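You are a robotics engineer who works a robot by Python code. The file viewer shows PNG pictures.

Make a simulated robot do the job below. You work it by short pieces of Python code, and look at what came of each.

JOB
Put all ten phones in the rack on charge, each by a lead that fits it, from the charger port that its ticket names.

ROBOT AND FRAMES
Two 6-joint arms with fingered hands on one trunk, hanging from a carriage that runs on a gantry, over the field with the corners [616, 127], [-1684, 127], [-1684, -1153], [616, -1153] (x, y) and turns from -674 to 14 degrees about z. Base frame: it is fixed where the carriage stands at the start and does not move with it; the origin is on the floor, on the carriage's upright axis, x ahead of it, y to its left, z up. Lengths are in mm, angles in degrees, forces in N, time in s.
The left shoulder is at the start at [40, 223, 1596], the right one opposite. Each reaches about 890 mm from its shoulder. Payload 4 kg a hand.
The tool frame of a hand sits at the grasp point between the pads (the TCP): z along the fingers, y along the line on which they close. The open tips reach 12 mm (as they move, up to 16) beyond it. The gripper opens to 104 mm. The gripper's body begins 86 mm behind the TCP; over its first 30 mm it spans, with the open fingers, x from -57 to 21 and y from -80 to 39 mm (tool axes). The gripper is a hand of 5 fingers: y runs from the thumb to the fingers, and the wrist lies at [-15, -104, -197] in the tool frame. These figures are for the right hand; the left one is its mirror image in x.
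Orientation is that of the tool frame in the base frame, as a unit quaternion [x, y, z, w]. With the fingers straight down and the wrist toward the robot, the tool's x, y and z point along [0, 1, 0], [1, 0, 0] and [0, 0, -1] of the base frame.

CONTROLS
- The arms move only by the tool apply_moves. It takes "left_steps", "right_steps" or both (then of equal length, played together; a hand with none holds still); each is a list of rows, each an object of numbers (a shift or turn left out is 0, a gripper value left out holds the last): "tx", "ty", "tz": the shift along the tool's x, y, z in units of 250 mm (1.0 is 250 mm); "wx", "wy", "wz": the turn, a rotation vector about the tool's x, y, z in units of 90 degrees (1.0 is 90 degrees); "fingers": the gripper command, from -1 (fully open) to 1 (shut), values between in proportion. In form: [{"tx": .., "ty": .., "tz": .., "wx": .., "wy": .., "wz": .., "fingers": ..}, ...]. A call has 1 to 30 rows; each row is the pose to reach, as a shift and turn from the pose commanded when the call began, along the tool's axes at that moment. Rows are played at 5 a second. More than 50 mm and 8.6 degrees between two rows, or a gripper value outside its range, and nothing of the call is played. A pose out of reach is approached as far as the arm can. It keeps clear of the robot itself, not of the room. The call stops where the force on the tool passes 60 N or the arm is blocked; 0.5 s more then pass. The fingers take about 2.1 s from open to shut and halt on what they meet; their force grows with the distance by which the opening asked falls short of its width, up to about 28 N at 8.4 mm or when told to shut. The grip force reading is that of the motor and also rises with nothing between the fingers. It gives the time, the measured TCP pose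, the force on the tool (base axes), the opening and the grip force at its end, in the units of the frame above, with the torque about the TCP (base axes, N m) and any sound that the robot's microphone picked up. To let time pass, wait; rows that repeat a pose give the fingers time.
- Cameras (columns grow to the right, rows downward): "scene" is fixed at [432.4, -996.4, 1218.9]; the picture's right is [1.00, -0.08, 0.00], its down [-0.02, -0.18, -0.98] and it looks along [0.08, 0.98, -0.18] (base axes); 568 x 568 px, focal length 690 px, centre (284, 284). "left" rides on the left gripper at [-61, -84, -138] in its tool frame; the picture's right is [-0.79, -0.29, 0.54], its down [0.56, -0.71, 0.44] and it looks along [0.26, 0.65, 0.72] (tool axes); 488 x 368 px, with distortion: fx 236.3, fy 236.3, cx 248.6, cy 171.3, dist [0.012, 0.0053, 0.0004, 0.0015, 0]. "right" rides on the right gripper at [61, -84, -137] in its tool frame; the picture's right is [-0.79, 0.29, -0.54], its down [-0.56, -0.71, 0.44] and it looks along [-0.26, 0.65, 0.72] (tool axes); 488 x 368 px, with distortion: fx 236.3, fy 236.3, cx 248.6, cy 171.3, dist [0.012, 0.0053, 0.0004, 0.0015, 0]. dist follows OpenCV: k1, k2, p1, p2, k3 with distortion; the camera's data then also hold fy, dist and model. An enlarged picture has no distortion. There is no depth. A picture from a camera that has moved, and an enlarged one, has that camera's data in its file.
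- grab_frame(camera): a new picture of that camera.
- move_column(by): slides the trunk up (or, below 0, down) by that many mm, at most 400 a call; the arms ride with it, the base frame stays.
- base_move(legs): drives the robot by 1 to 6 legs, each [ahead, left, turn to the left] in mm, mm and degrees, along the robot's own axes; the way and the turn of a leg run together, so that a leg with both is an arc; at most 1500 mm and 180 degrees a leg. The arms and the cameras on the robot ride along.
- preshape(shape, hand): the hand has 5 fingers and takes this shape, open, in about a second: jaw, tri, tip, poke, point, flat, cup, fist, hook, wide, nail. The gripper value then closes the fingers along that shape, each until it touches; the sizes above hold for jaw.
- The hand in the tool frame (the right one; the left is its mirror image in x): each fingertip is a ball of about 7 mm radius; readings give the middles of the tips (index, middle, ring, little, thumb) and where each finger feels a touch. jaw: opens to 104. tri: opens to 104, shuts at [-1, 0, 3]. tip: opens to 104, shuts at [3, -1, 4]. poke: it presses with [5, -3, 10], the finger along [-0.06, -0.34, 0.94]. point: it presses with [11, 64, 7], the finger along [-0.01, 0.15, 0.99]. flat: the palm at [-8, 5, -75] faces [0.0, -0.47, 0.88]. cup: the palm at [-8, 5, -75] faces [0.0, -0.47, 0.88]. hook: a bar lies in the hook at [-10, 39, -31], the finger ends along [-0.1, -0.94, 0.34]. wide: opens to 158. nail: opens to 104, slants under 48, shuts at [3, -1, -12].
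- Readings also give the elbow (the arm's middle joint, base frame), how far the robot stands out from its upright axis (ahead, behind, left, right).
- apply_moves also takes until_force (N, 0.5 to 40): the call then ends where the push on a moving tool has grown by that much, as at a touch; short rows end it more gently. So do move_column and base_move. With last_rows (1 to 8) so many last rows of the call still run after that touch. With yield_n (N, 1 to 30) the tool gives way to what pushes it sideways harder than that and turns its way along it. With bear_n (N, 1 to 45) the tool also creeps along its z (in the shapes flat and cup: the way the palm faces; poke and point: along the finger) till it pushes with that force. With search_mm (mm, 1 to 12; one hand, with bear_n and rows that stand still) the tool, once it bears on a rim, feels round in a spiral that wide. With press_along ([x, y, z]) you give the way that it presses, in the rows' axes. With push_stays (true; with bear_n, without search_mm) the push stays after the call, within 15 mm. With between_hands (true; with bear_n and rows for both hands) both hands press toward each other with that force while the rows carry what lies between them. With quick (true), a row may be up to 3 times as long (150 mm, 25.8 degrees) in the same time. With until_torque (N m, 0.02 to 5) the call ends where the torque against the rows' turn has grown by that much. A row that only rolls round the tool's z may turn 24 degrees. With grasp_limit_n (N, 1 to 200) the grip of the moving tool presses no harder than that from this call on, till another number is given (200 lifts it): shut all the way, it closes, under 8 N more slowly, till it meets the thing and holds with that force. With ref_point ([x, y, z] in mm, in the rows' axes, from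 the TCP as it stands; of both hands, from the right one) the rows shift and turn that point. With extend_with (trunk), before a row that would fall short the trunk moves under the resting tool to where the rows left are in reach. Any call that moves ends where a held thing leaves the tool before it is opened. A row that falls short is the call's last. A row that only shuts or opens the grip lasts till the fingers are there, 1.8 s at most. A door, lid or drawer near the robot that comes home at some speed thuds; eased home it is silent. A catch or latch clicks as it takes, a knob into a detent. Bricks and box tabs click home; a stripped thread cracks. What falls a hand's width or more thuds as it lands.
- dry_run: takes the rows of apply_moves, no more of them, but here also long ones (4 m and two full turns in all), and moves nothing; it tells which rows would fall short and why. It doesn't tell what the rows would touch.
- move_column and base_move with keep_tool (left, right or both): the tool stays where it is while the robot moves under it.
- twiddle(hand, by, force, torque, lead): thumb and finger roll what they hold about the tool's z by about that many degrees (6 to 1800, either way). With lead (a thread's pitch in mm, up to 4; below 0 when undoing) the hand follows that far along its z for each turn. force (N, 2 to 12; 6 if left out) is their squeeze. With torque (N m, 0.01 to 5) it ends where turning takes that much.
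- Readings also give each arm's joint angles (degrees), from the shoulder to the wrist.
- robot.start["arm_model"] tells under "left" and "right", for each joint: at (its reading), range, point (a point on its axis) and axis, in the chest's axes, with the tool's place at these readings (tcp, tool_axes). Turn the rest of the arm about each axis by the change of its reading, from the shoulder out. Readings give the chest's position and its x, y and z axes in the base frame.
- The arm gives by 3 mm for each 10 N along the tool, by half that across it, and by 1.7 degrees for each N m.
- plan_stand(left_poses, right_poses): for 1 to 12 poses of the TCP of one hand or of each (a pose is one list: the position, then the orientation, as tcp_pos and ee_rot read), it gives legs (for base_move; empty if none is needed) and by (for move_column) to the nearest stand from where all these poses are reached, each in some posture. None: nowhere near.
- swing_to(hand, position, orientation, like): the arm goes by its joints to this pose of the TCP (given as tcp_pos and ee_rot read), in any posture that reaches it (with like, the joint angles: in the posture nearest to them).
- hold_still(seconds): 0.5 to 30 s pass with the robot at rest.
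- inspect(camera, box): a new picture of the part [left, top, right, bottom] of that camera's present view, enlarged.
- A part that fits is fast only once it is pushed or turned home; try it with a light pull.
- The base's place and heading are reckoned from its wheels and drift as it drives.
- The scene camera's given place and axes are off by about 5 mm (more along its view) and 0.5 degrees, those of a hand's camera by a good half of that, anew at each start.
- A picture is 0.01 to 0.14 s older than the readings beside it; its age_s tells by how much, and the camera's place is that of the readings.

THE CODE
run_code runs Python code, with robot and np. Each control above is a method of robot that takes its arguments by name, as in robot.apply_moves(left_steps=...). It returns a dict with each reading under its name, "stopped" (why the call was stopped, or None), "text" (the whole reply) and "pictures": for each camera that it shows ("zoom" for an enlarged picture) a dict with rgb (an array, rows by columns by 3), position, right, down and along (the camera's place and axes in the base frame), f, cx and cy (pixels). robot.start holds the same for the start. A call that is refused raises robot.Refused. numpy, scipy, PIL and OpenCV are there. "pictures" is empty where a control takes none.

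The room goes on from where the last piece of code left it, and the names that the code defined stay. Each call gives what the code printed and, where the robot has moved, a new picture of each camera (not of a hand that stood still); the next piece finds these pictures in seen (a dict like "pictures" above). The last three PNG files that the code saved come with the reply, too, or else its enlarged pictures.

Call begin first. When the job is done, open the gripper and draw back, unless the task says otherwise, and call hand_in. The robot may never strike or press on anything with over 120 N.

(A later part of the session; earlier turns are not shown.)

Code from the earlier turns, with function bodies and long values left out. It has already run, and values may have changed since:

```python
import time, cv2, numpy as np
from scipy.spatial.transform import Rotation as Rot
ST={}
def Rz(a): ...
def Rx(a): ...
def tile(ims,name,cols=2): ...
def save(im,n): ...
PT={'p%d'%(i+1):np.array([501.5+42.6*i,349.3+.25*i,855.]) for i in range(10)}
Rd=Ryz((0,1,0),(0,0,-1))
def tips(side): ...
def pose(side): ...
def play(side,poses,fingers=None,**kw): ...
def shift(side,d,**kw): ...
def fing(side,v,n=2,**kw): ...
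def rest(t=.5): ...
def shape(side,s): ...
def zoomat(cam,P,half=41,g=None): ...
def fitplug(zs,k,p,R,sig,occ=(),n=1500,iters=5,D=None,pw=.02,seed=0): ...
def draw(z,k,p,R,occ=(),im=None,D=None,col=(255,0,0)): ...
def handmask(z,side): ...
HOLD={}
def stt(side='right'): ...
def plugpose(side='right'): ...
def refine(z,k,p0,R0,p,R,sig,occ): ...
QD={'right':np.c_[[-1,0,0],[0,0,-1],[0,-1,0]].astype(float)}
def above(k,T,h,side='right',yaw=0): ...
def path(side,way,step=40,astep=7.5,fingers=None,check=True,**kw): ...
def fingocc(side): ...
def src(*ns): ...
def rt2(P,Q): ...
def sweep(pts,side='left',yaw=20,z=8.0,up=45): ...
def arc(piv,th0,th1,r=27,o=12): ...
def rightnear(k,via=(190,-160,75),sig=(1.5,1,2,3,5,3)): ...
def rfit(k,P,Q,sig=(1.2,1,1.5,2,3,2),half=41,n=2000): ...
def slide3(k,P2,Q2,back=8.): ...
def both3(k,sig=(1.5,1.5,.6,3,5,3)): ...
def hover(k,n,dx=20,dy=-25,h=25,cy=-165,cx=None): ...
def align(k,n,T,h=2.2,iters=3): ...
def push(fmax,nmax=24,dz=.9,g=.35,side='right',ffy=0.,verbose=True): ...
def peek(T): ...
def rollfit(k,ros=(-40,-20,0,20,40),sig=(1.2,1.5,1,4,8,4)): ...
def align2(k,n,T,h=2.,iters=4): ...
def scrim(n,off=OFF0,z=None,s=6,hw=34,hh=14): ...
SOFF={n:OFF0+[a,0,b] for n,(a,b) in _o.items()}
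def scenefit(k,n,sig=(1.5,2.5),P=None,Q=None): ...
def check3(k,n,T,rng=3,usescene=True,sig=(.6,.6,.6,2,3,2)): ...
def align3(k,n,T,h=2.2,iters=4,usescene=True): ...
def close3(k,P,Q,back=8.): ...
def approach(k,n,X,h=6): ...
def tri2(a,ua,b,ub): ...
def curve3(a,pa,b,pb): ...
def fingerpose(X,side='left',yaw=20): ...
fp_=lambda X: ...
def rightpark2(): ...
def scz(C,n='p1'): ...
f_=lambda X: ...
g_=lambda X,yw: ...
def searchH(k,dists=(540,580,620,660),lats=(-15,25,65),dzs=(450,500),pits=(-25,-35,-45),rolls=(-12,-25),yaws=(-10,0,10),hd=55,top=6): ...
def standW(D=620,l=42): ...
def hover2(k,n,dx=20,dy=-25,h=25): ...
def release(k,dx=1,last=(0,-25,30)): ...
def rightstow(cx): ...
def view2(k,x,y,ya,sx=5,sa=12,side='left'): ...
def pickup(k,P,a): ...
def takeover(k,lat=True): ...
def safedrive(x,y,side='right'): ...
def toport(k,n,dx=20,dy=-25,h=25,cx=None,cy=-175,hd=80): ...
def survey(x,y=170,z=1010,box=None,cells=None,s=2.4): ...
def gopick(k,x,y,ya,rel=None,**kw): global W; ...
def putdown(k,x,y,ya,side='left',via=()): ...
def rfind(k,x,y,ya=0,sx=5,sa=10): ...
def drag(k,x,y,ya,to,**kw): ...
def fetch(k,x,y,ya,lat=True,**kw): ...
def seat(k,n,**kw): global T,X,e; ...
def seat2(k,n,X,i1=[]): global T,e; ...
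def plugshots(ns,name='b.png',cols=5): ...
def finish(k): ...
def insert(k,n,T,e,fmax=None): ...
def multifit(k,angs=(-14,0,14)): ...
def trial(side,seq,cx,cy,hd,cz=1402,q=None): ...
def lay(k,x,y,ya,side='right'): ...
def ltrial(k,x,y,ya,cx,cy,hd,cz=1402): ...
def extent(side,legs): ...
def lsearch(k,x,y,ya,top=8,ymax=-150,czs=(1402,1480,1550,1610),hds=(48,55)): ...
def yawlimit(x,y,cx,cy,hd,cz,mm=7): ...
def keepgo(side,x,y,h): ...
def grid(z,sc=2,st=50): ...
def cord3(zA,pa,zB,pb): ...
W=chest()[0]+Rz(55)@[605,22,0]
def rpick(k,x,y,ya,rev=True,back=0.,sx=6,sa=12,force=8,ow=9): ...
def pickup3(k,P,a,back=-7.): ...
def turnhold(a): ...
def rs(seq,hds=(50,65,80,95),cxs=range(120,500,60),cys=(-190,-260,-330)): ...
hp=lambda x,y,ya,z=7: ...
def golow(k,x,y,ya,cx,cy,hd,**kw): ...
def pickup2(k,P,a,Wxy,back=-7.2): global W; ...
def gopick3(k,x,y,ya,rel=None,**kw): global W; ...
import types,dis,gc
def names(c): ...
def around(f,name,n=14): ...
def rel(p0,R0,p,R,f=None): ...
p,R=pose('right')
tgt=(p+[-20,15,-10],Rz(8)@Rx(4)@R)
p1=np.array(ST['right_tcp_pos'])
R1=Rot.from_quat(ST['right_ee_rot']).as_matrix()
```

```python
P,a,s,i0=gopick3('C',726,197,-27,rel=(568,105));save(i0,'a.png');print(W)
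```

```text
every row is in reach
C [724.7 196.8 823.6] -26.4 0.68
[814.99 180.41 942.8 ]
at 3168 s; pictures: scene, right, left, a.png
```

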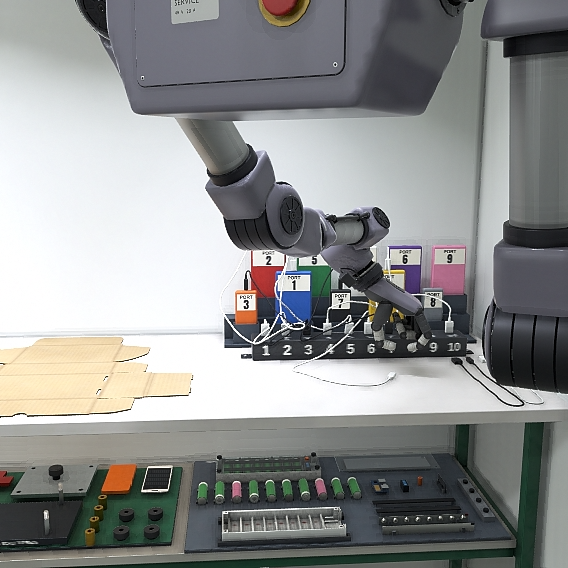

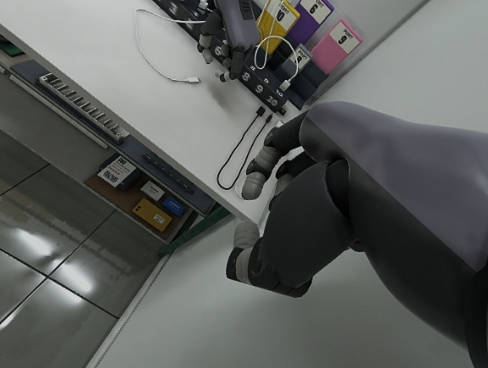

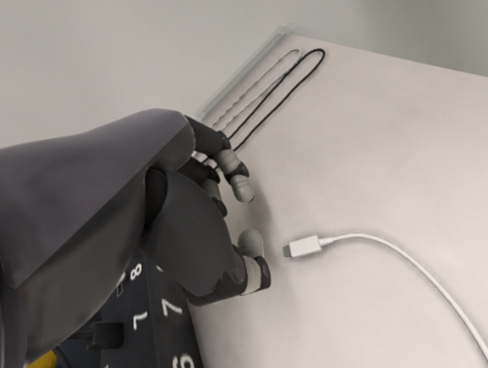

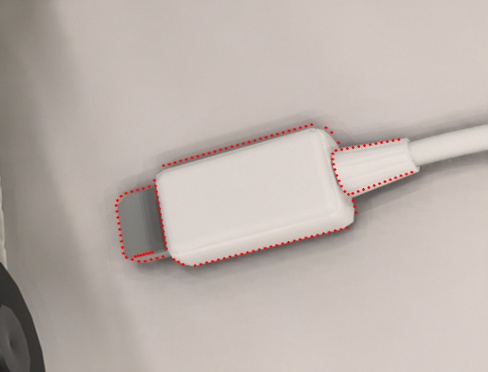

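```python
s,i1=pickup3('C',P,a,back=-6.5)
ims=takeover('C',True);tile([i1]+ims,'a.png',2)
```

```text
F [0.1, -1.0, 0.8] w 21.0 gf 0.0 touch None tipz [829.4, 828.8]
F [0.0, -1.1, 2.2] w 8.0 gf 5.3 touch i---t tipz [827.7, 827.9]
F [0.9, 0.1, -0.3] w 5.5 gf 8.8 touch i---t tipz [843.7, 844.0]
F [-0.3, 0.2, -0.3] w 4.1 gf 9.5 touch i---t tipz [944.6, 937.6]
fit 0.24 moved [-2.17 -0.87 -0.67  5.16  0.18 -1.42] sd [0.3 0.3 0.6 1.4 1.2 0.7] tips in plug [12.4  6.8  2.7] [-6.9  9.6  4.5]
R 0.54 [ 1.31  1.29 -2.14  0.18  4.88  0.57] rtips [[38.6, -24.5, 21.9], [37.3, -24.4, -10.4]]
R 0.55 [-1.04  0.1  -0.41  1.62  2.01  0.35] rtips [[2.4, -7.9, 16.0], [-0.5, -8.5, -16.1]]
F [-0.3, -0.9, 1.3] w 1.8 gf 12.9 touch i---t tipz [946.9, 931.7]
[[-0.5, -7.6, 7.8], [0.8, -8.6, -10.0]]
L 0.65 [ 0.04 -0.1  -0.31 -1.99  9.53  0.61] R 0.67 [-0.21  0.38 -0.08  0.43 -1.26 -2.61] rtips [[-1.3, -9.0, 8.6], [2.1, -8.3, -9.6]]
at 3193 s; pictures: scene, right, left, a.png
```

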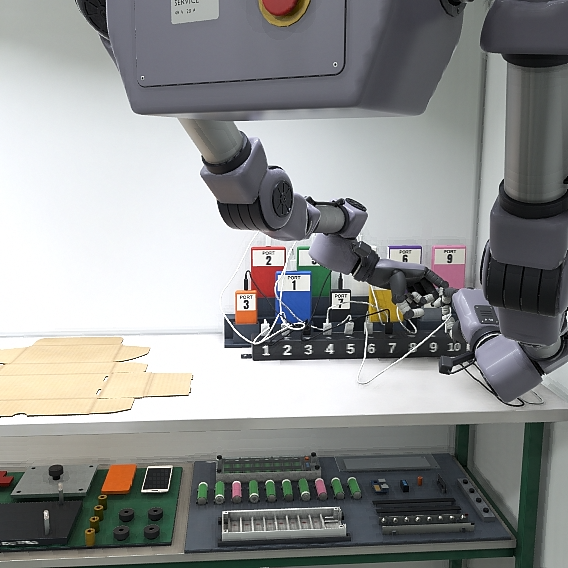

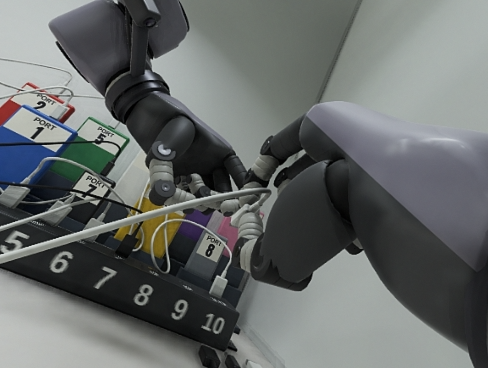

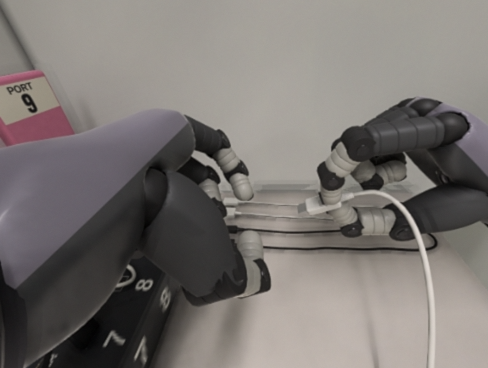

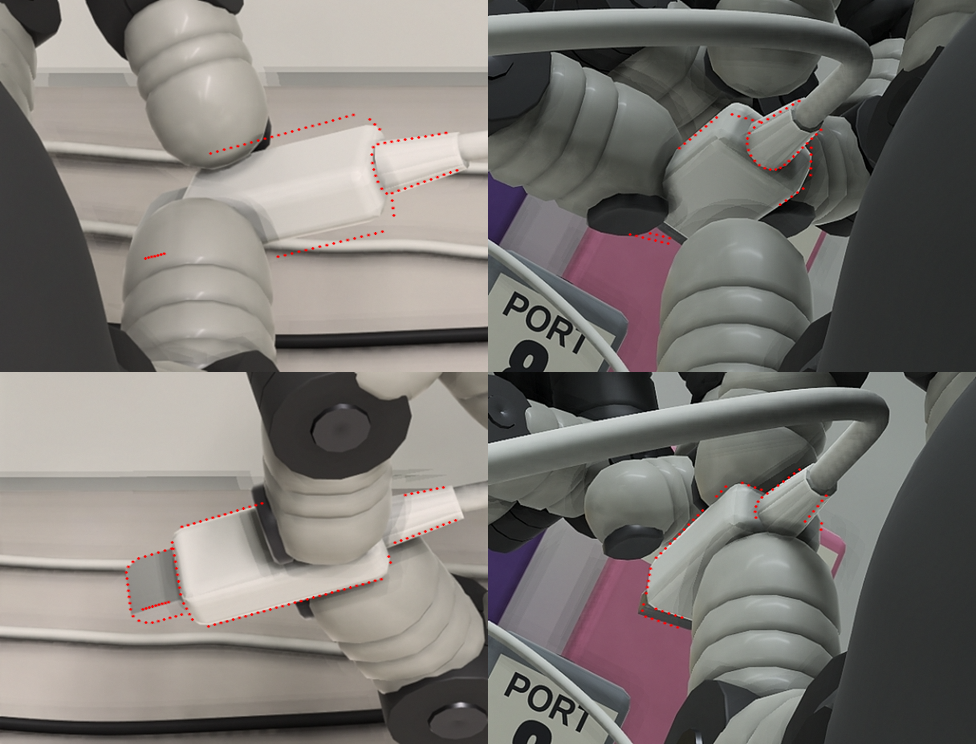

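```python
print(PT['f6'])
X,s,i1=toport('C','f6',cy=-185)
s2,im=multifit('C',(-10,0,10))
tile(i1+[im],'a.png',3)
```

```text
[ 815.6  486.  1023. ]
F [0.3, -0.7, -0.3] w 1.8 gf 12.8 touch i---t tipz [1075.7, 1076.7]
fit 0.68 moved [-0.3   0.2   0.1   2.54 -4.39 -1.42] sd [0.2 0.6 0.3 0.3 1.7 0.3] tips in plug [ 0.7 -8.8  7.1] [  1.8 -10.4  -8.3]
[ 816.15  486.6  1023.  ] 0.92 [0.55 0.6  0.  ] [41.0, 2.0, 0.0, 72.6, 8.8, -74.2, 2.5]
multi 0.75 [0.1 0.3 0.3] [-0.3 -4.   0.4] [ 0.9 -9.1  6.7] [  1.  -10.7  -8.8]
at 3216 s; pictures: scene, right, left, a.png
```

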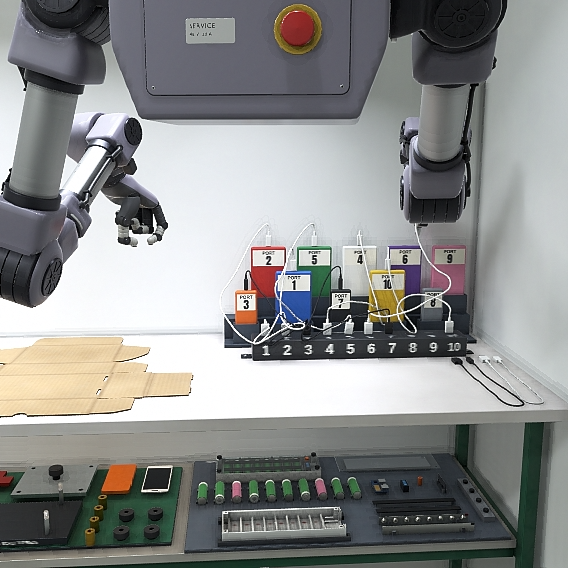

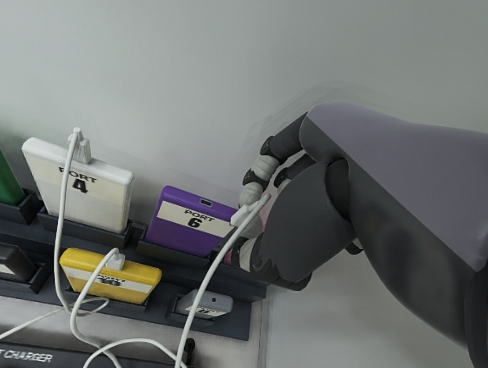

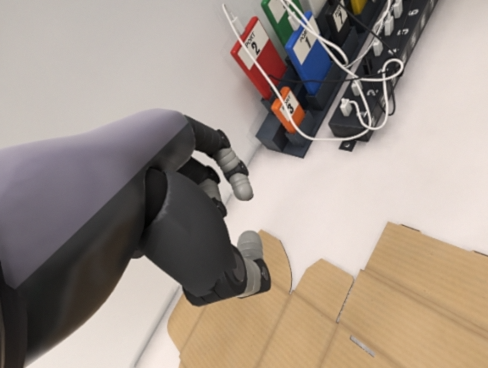

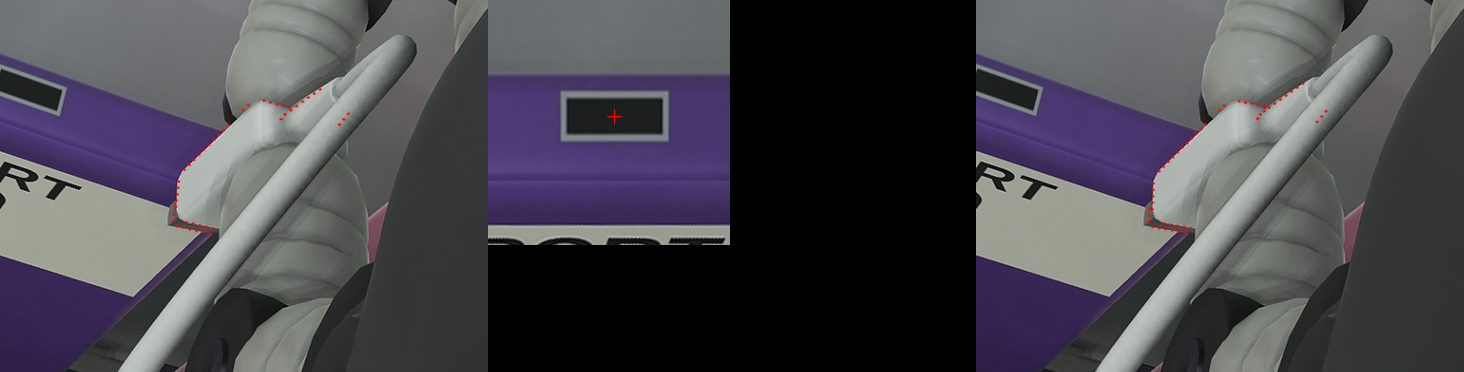

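```python
T,e,ims=approach('C','f6',X,h=8);tile(ims,'a.png',2)
```

```text
scene 0.49 dx -0.2 h 8.5 est h 8.1 tilt y 1.9
  hand: plug 0.74 rim 1.12 vis 0.72 T-PT [ 0.7  0.6 -0.4] e [-0.1 -0.3  8.5] tilt [-0.1 -0.3 -0.4]
scene 0.36 dx -0.2 h -0.5 est h 1.8 tilt y 0.2
  hand: plug 0.61 rim 0.84 vis 0.50 T-PT [ 1.4  1.1 -0.4] e [ 0.8 -0.3  2.3] tilt [ 1.  -2.8  4.4]
scene 0.43 dx -0.1 h 1.0 est h 1.8 tilt y 1.5
  hand: plug 0.70 rim 0.91 vis 0.53 T-PT [0.7 1.3 0.8] e [1.  0.2 1. ] tilt [ 0.2 -0.7  2.9]
scene 0.52 dx -0.8 h 2.8 est h 3.0 tilt y 1.7
  hand: plug 0.68 rim 0.95 vis 0.53 T-PT [ 0.6 -0.1  0.2] e [0.4 1.7 2.8] tilt [-0.   0.7  0.4]
at 3224 s; pictures: scene, right, a.png
```

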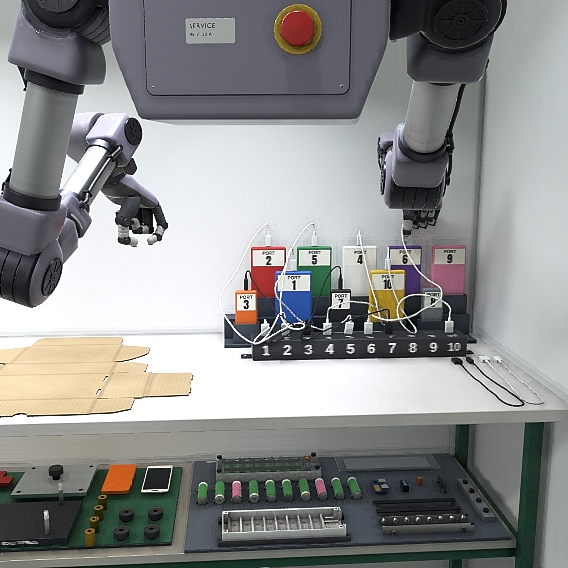

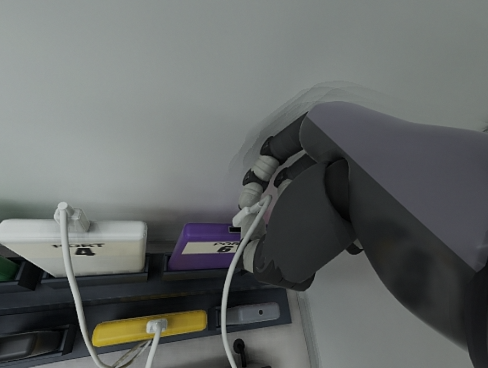

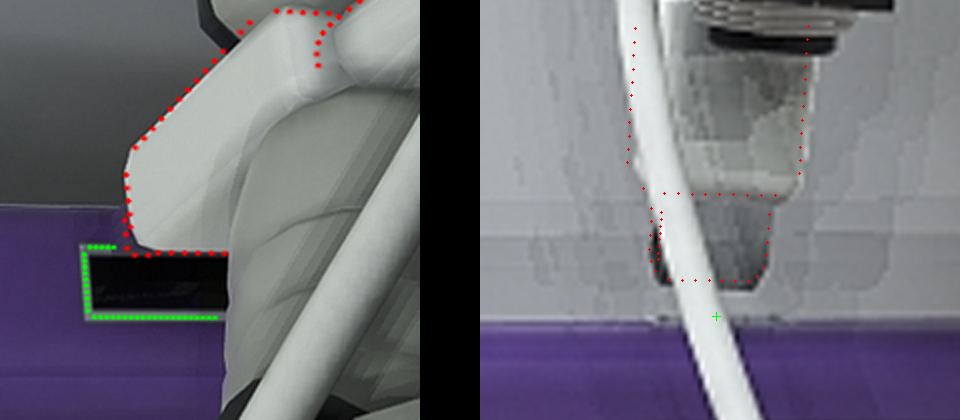

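```python
shift('right',[0,0,6],step=3);rest();stt('right')
p,R=pose('right');P,Q=plugpose();z=zoomat('right',P+Q@[0,4,0],41);handmask(z,'right');occ=fingocc('right');out=[z['rgb']];FITS=[]
for dq in(np.eye(3),Rx(6),Rx(-6),Rz(6),Rz(-6)):
    P1,Q1,s,d=fitplug([z],'C',P,Q@dq,(1.,1.,1.,5,6,5),occ,n=3000,pw=.01)
    P1,Q1,d2,sd,fr=refine(z,'C',P1,Q1,P1,Q1,(.7,.7,.7,3,3,3),occ)
    i,t=tips('right');print(round(s,2),(Q.T@(P1-P)).round(1),np.degrees(Rot.from_matrix(Q1@QD['right'].T).as_rotvec()).round(1),(Q1.T@(i-P1)).round(1),(Q1.T@(t-P1)).round(1))
    out.append(draw(z,'C',P1,Q1,occ));FITS.append((P1,Q1))
tile(out,'a.png',3);save(cv2.resize(zoomat('scene',PT['f6']+[0,0,20],48)['rgb'][180:380,190:390],None,fx=4,fy=4,interpolation=cv2.INTER_CUBIC),'b.png')
```

```text
F [-0.8, 0.5, 0.8] w 1.5 gf 13.3 touch i---t tipz [1059.7, 1060.2]
0.68 [ 0.2 -0.5  0.2] [-1.3  4.7  5.3] [ 1.  -9.   6.6] [  0.1  -9.2 -10.1]
0.67 [0.4 1.1 0.3] [0.1 0.9 0.2] [  0.8 -10.4   6.8] [  1.4 -10.9  -9.9]
0.69 [ 0.4 -0.   0.4] [-1.3  4.7  5.1] [ 0.7 -9.5  6.4] [ -0.1  -9.6 -10.3]
0.68 [ 0.3 -0.2  0.3] [-1.3  4.7  5.2] [ 0.8 -9.3  6.5] [ -0.   -9.4 -10.2]
0.68 [0.5 0.2 0.4] [-1.5  4.8  4.6] [ 0.5 -9.7  6.4] [ -0.1  -9.7 -10.3]
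at 3225 s; pictures: scene, right, a.png, b.png
```

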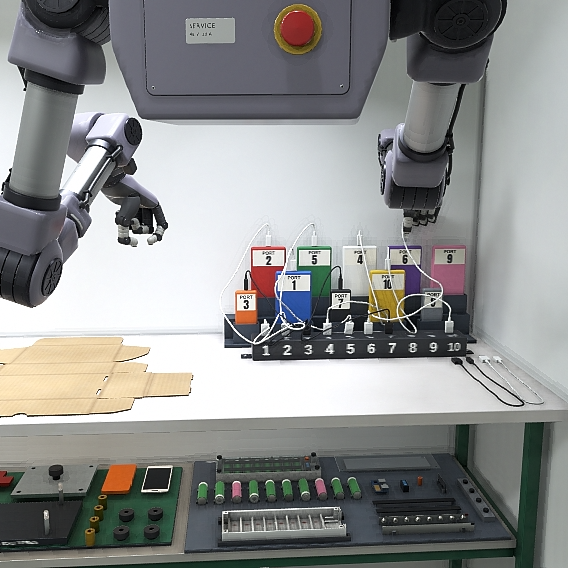

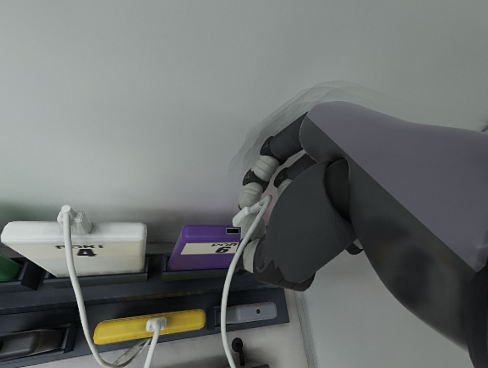

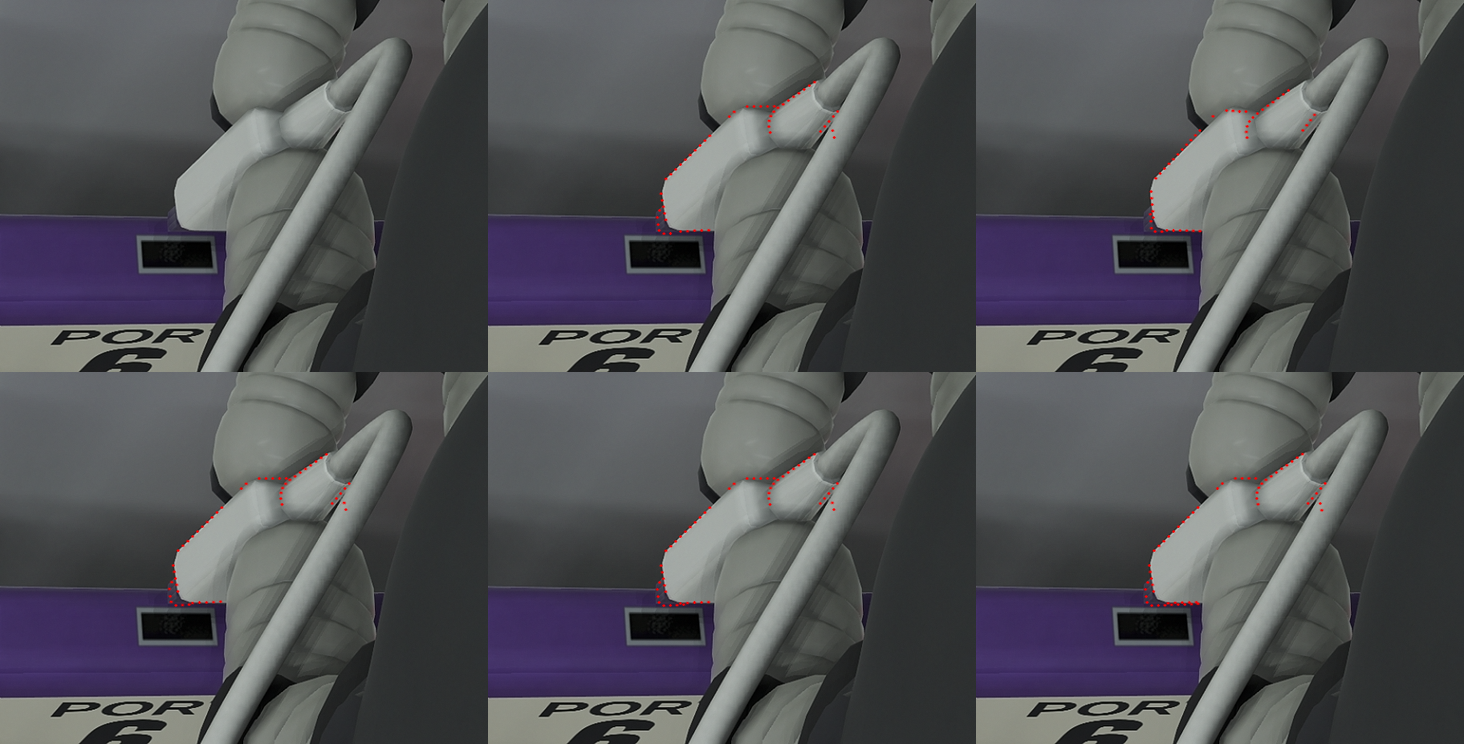

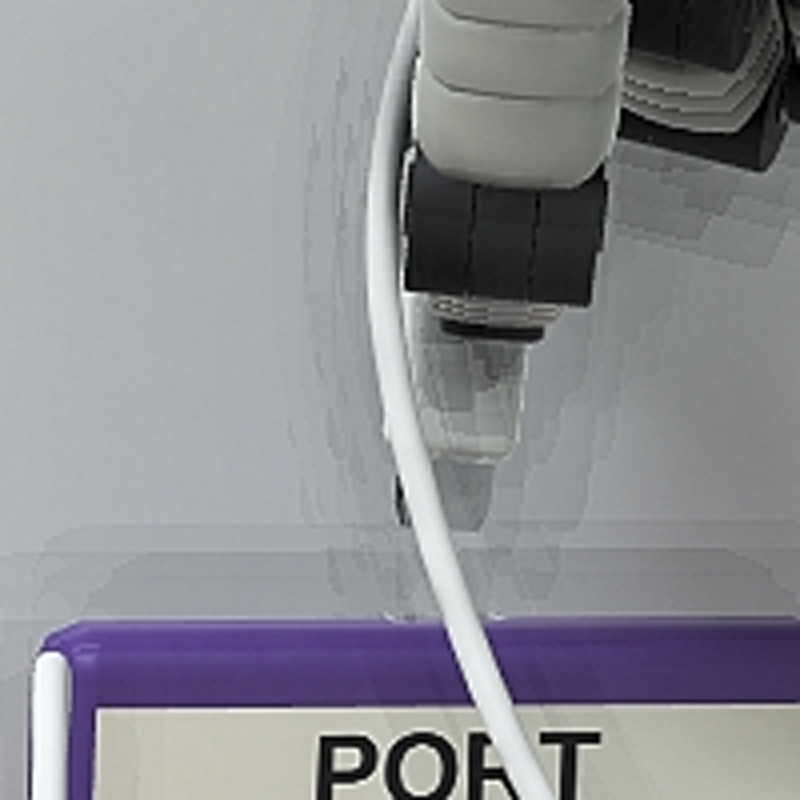

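```python
P1,Q1=FITS[2];p,R=pose('right');HOLD['right']=(R.T@(P1-p),R.T@Q1)
T=X.copy();path('right',[above('C',T,7),above('C',T,3)],step=2,until_force=3);rest()
for j in range(3):
    T,e,tl,ims=check3('C','f6',T,sig=(.1,.1,.1,.2,.2,.2))
    if np.abs(e[:2]).max()<.5 and j>0: break
    if j<2: path('right',[above('C',T,2.3)],step=2,until_force=3);rest()
tile(ims,'a.png',2)
```

```text
scene 0.64 dx -0.2 h 1.9 est h 3.1 tilt y 1.3
  hand: plug 0.68 rim 0.96 vis 0.54 T-PT [ 0.3 -0.1  1.2] e [0.2 0.8 1.9] tilt [-0.   0.1  0. ]
scene 0.66 dx -0.2 h 2.7 est h 3.5 tilt y -0.4
  hand: plug 0.69 rim 0.96 vis 0.59 T-PT [0.3 0.1 0.9] e [ 0.1 -0.4  2.7] tilt [-0.   0.1  0. ]
at 3228 s; pictures: scene, right, a.png
```

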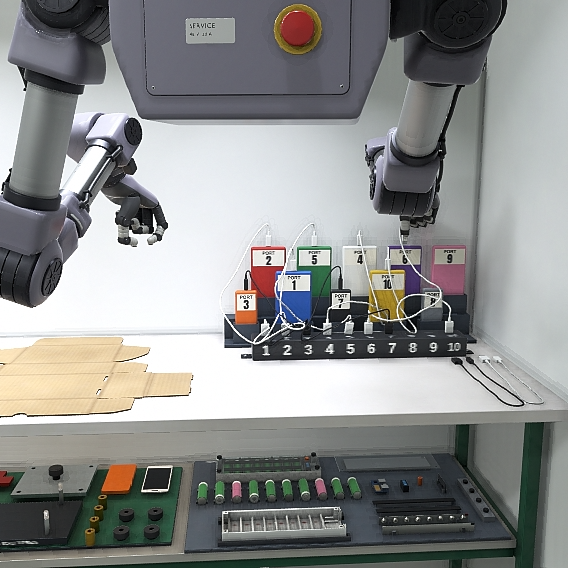

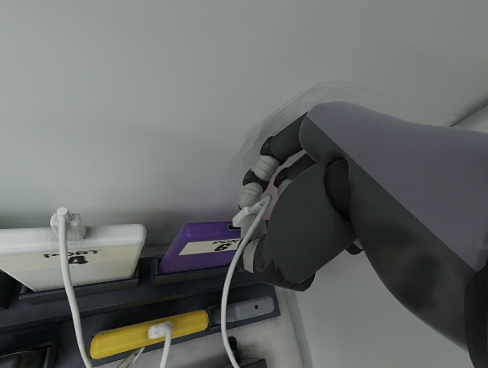

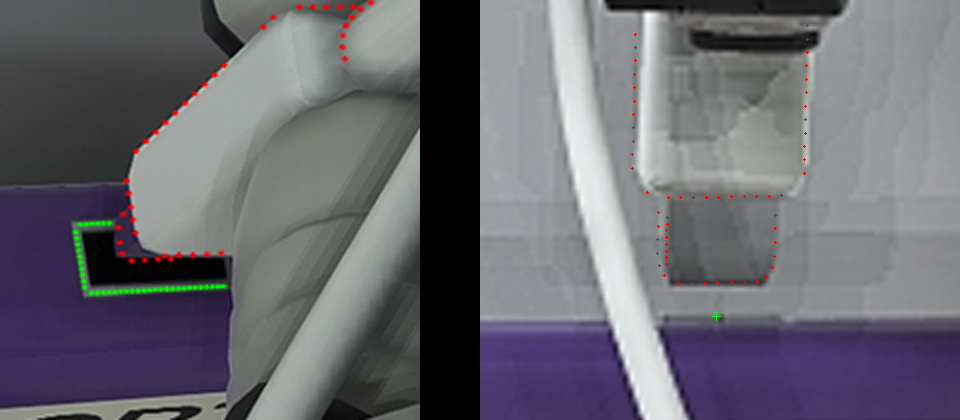

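```python
turnhold(-2.5);path('right',[above('C',T,2.3)],step=2,until_force=3);rest()
T,e,tl,ims=check3('C','f6',T,sig=(.1,.1,.1,.2,.2,.2))
assert np.abs(e[:2]).max()<1.1
ok,i2=insert('C','f6',T,e);tile(ims[:1]+i2,'a.png',3);print(ok)
```

```text
scene 0.60 dx 0.6 h 2.6 est h 3.3 tilt y -0.0
  hand: plug 0.69 rim 1.08 vis 0.69 T-PT [-0.5 -0.3  0.7] e [1.  0.4 2.6] tilt [0. 0. 0.]
scene 0.60 dx 0.1 h -1.7 est h -8.0 tilt y 0.3
   >> heard: snap
0.9/0.5:(-0,0,8.0) 1.8/0.7:(0,-0,8.9) 2.7/0.8:(0,-1,10.6) 3.6/4.4:(-0,-1,7.5) | lat [-0.  -0.2] gf 13.2
True
at 3244 s; pictures: scene, right, a.png
```

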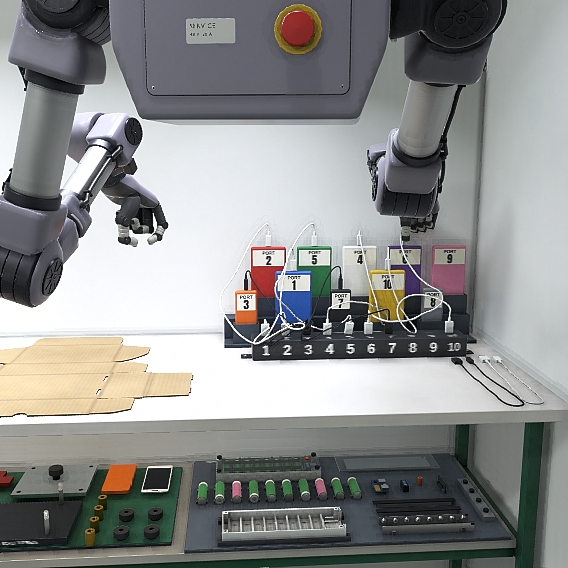

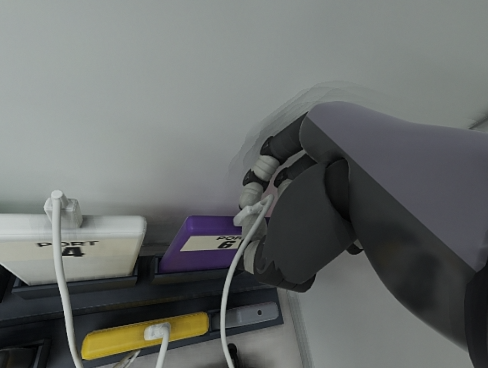

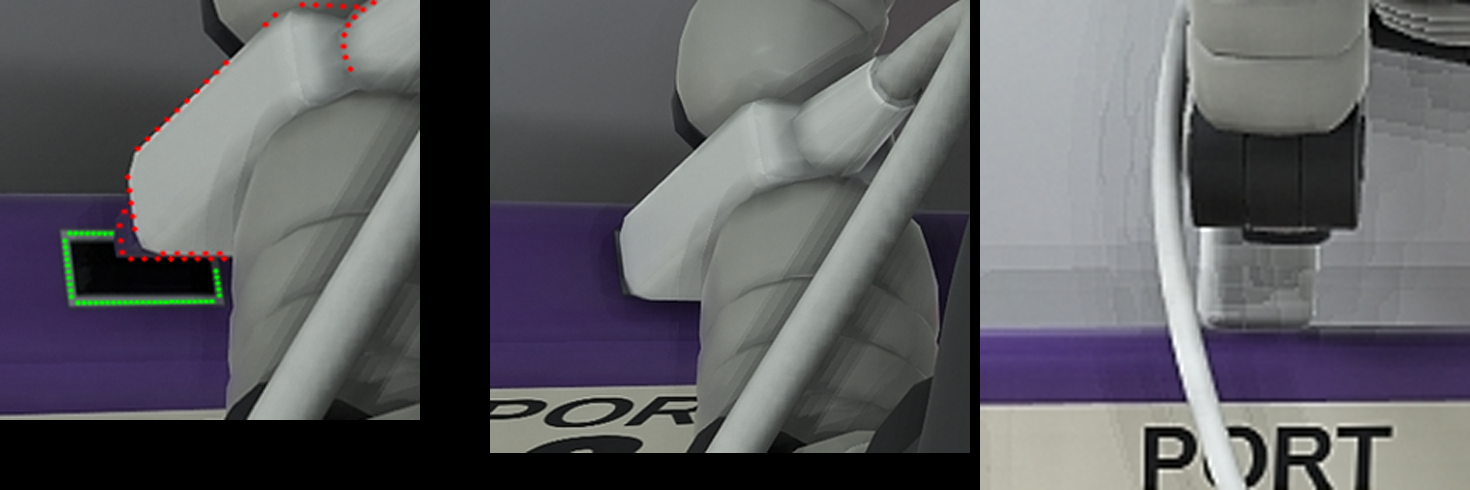

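```python
release('C',dx=1,last=(15,-15,25))
r=shift('right',[20,-170,-5],step=12,until_force=3);print(r['stopped'])
path('right',[(np.array([880,230,1030.]),Rd)]);rest()
zA=zoomat('right',np.array([810,350,915.]),85);zB=zoomat('scene',np.array([810,350,925.]),56)
save(grid(zA),'a.png');save(grid(zB),'b.png')
```

```text
F [0.4, 0.8, 6.1] w 3.0 gf 13.1 touch i---t tipz [1041.3, 1040.5]
F [0.1, 0.2, -0.1] w 14.8 gf 0.0 touch None tipz [1085.4, 1084.5]
None
at 3261 s; pictures: scene, right, a.png, b.png
```

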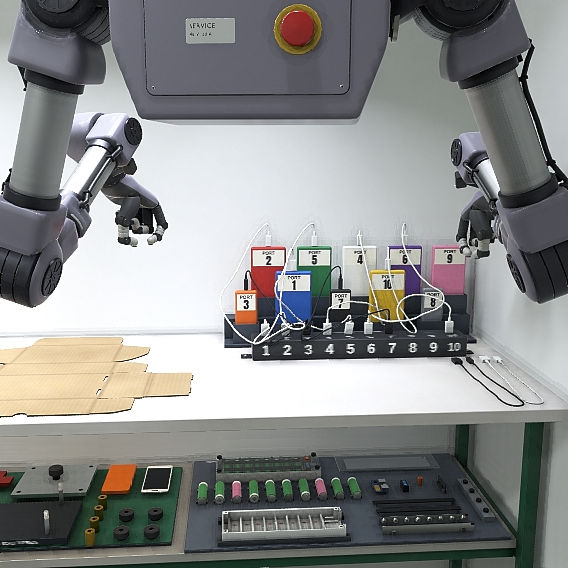

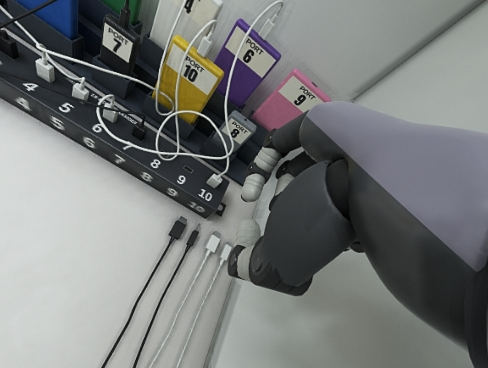

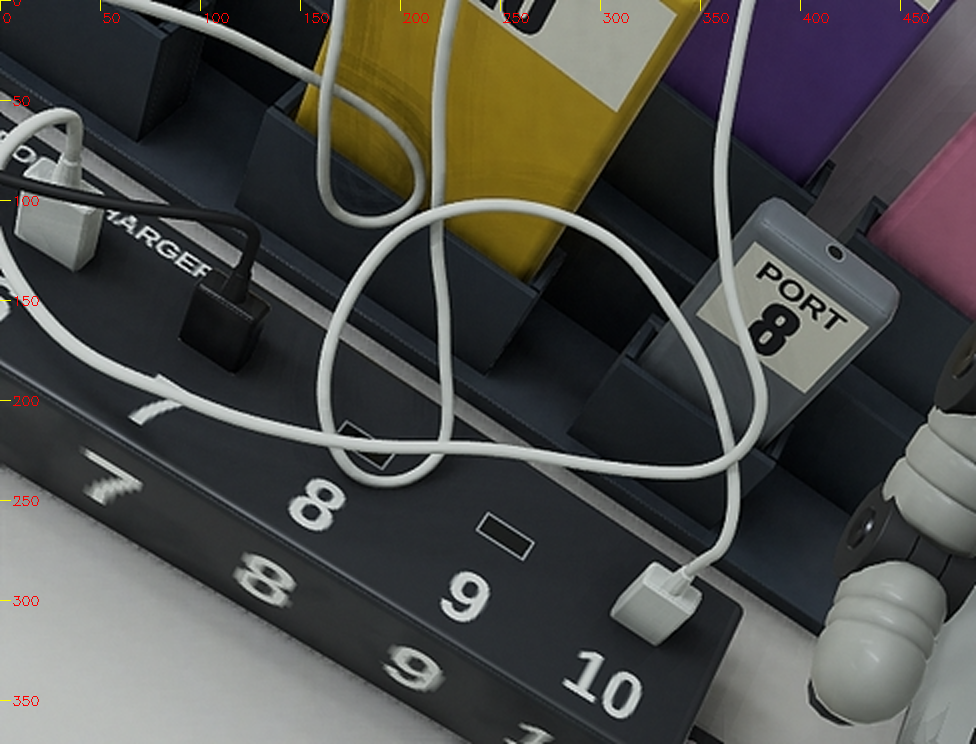

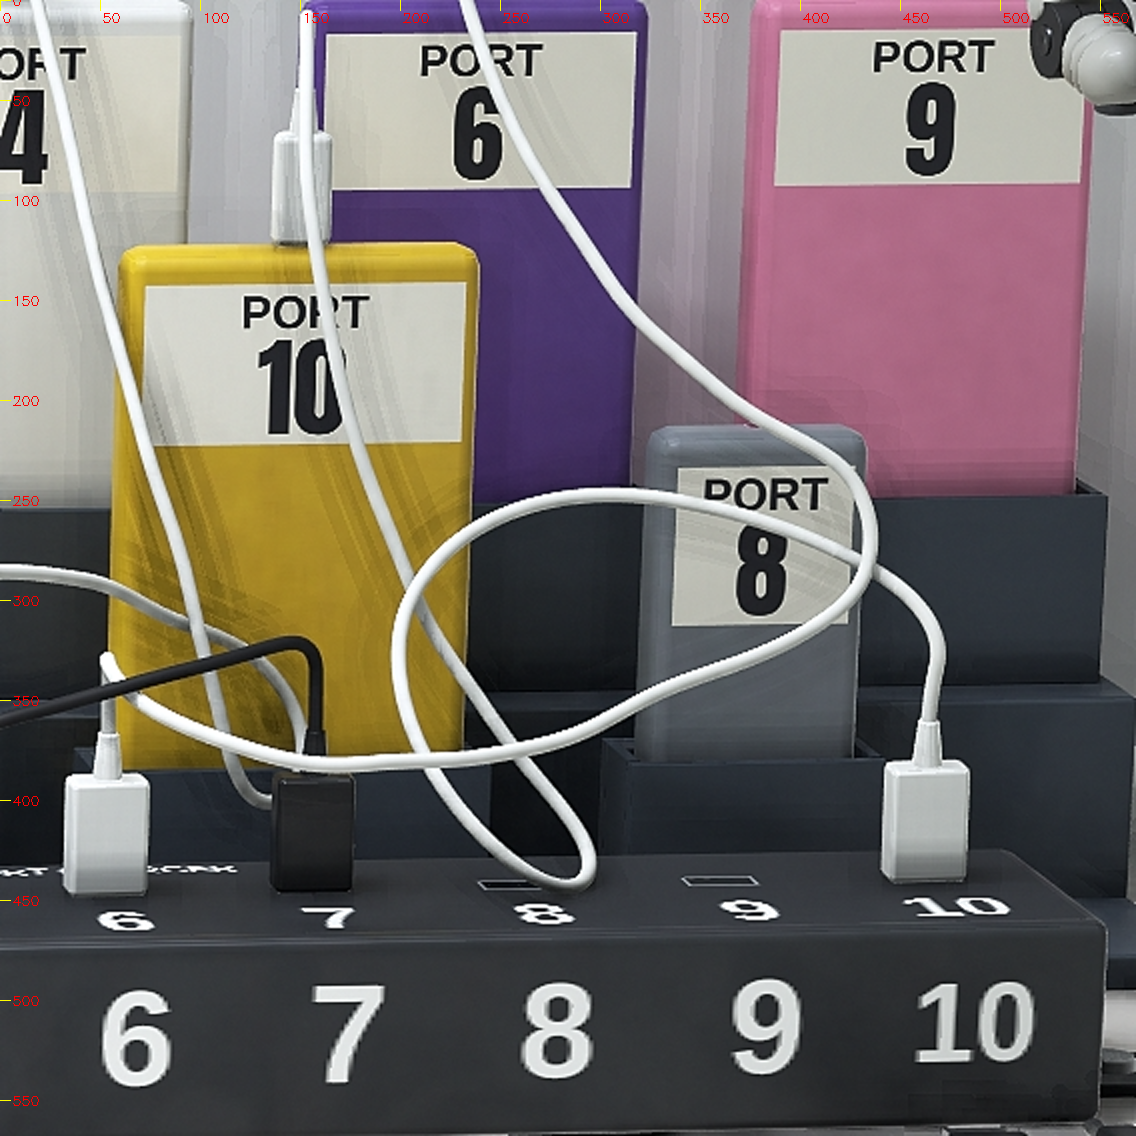

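```python
zB2=dict(zB);zB2['position']=np.array(zB['position'])-SOFF['p8']
print('L7 low');cord3(zA,[(0,120),(20,160),(60,187),(120,208),(180,221),(250,226),(310,234),(350,236),(378,218)],zB2,[(75,355),(120,375),(170,382),(230,380),(290,367),(340,342),(400,318),(432,292)])
print('L7 up');cord3(zA,[(378,218),(380,190),(365,140),(360,100),(367,50),(375,0)],zB2,[(436,260),(415,227),(370,203),(315,155)])
print('L8 down');cord3(zA,[(226,0),(219,60),(218,120),(223,170),(223,215),(210,237)],zB2,[(165,170),(190,255),(215,310),(250,365),(280,400),(295,430)])
print('L8 rise');cord3(zA,[(210,237),(190,243),(170,230),(162,195),(172,150),(200,115)],zB2,[(280,443),(245,425),(215,385),(199,335)])
print('L8 arch');cord3(zA,[(172,150),(200,115),(250,102),(300,115),(335,150),(360,200),(368,240),(360,272)],zB2,[(212,287),(250,258),(305,246),(370,258),(430,283),(462,308)])
```

```text
L7 low
(75, 355) (array([716.1, 317.9, 905.1]), np.float64(8.2))
(120, 375) (array([729. , 311.3, 900.7]), np.float64(0.1))
(170, 382) (array([748.3, 308.4, 898.1]), np.float64(0.2))
(230, 380) (array([774.1, 316.1, 896.6]), np.float64(0.1))
(290, 367) (array([801.7, 329.6, 898.1]), np.float64(0.0))
(340, 342) (array([825.2, 341.5, 905. ]), np.float64(0.1))
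(400, 318) (array([853.8, 355.8, 911.2]), np.float64(0.0))
(432, 292) (array([873.6, 379.8, 916.5]), np.float64(1.5))
L7 up
(436, 260) (array([870.2, 365.2, 933. ]), np.float64(1.0))
(415, 227) (array([862.1, 367.2, 946.3]), np.float64(0.0))
(370, 203) (array([846. , 377. , 954.6]), np.float64(0.1))
(315, 155) (array([826.9, 392.7, 972.1]), np.float64(0.1))
L8 down
(165, 170) (array([762.8, 384.4, 967.9]), np.float64(1.2))
(190, 255) (array([773.3, 382.6, 933. ]), np.float64(0.1))
(215, 310) (array([783.4, 378.4, 910.7]), np.float64(0.1))
(250, 365) (array([797.3, 373.2, 888.6]), np.float64(0.1))
(280, 400) (array([807.5, 363.3, 876.2]), np.float64(0.2))
(295, 430) (array([810.9, 351.5, 866.5]), np.float64(0.1))
L8 rise
(280, 443) (array([802.2, 341.9, 863.8]), np.float64(0.1))
(245, 425) (array([788.2, 343.8, 871. ]), np.float64(0.1))
(215, 385) (array([778.1, 354. , 885.2]), np.float64(0.1))
(199, 335) (array([775. , 370.5, 902.2]), np.float64(0.0))
L8 arch
(212, 287) (array([778. , 362.8, 923.7]), np.float64(0.5))
(250, 258) (array([782.5, 323.9, 943.7]), np.float64(0.0))
(305, 246) (array([822.2, 386.5, 935.3]), np.float64(0.2))
(370, 258) (array([847.3, 378.5, 931.4]), np.float64(0.1))
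(430, 283) (array([868.4, 364.5, 923.5]), np.float64(0.1))
(462, 308) (array([876.8, 348.5, 916.5]), np.float64(0.1))
at 3261 s; pictures: none, as the robot has not moved
```

```python
path('right',[(np.array([850,170,960.]),Rd)])
shape('right','point');fing('right',-1)
path('right',[fp_((803,270,900)),fp_((803,300,870.2))])
r=path('right',[fp_((803,330,869.7)),fp_((801,392,869.7))],step=4,until_force=3);stt('right');print(r['stopped'])
robot.hold_still(seconds=1.)
z1=zoomat('right',np.array([800,380,880.]),60);z2=zoomat('scene',np.array([810,350,900.]),56);tile([z1['rgb'],z2['rgb']],'a.png',2)
```

```text
F [0.0, -0.6, -0.9] w 95.9 gf 0.1 touch None tipz [870.0, 896.3]
None
at 3272 s; pictures: scene, right, a.png
```

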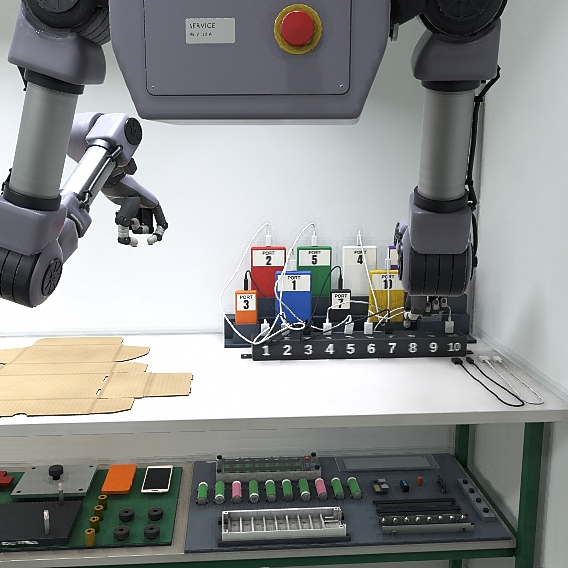

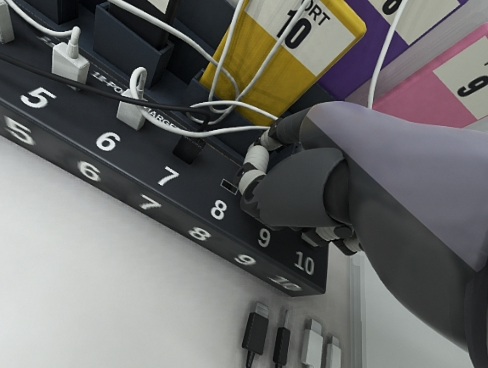

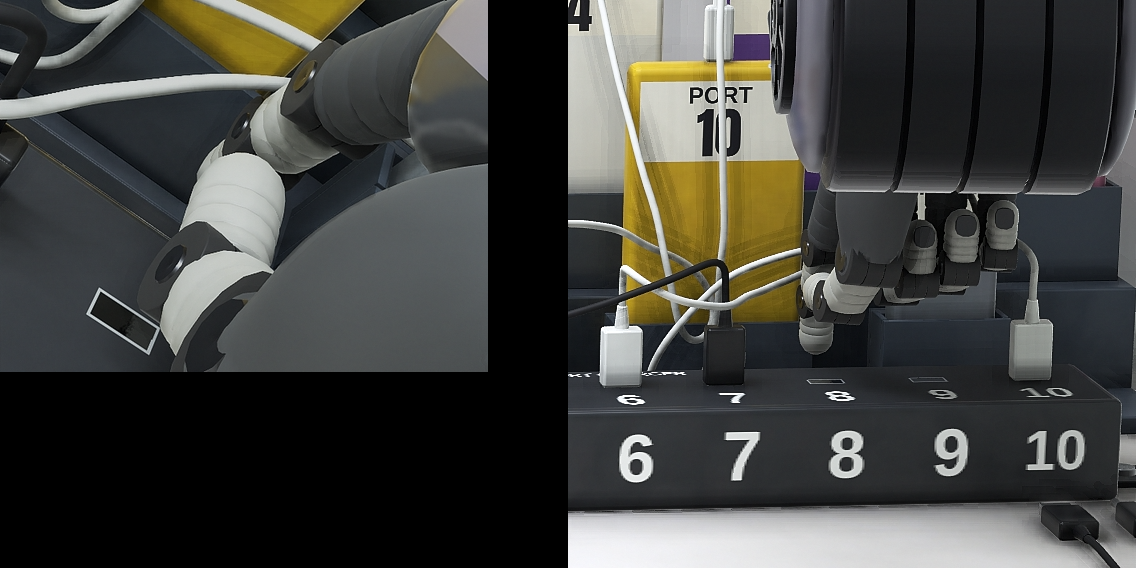

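```python
r=path('right',[fp_((801,340,874)),fp_((803,280,880))],step=6,until_force=3);print(r['stopped'])
path('right',[fp_((830,250,930)),(np.array([880,200,1000.]),Rd)]);rest()
zA=zoomat('right',np.array([810,360,915.]),95);zB=zoomat('scene',np.array([810,350,925.]),56)
save(grid(zA),'a.png');save(grid(zB),'b.png')
```

```text
None
at 3279 s; pictures: scene, right, a.png, b.png
```

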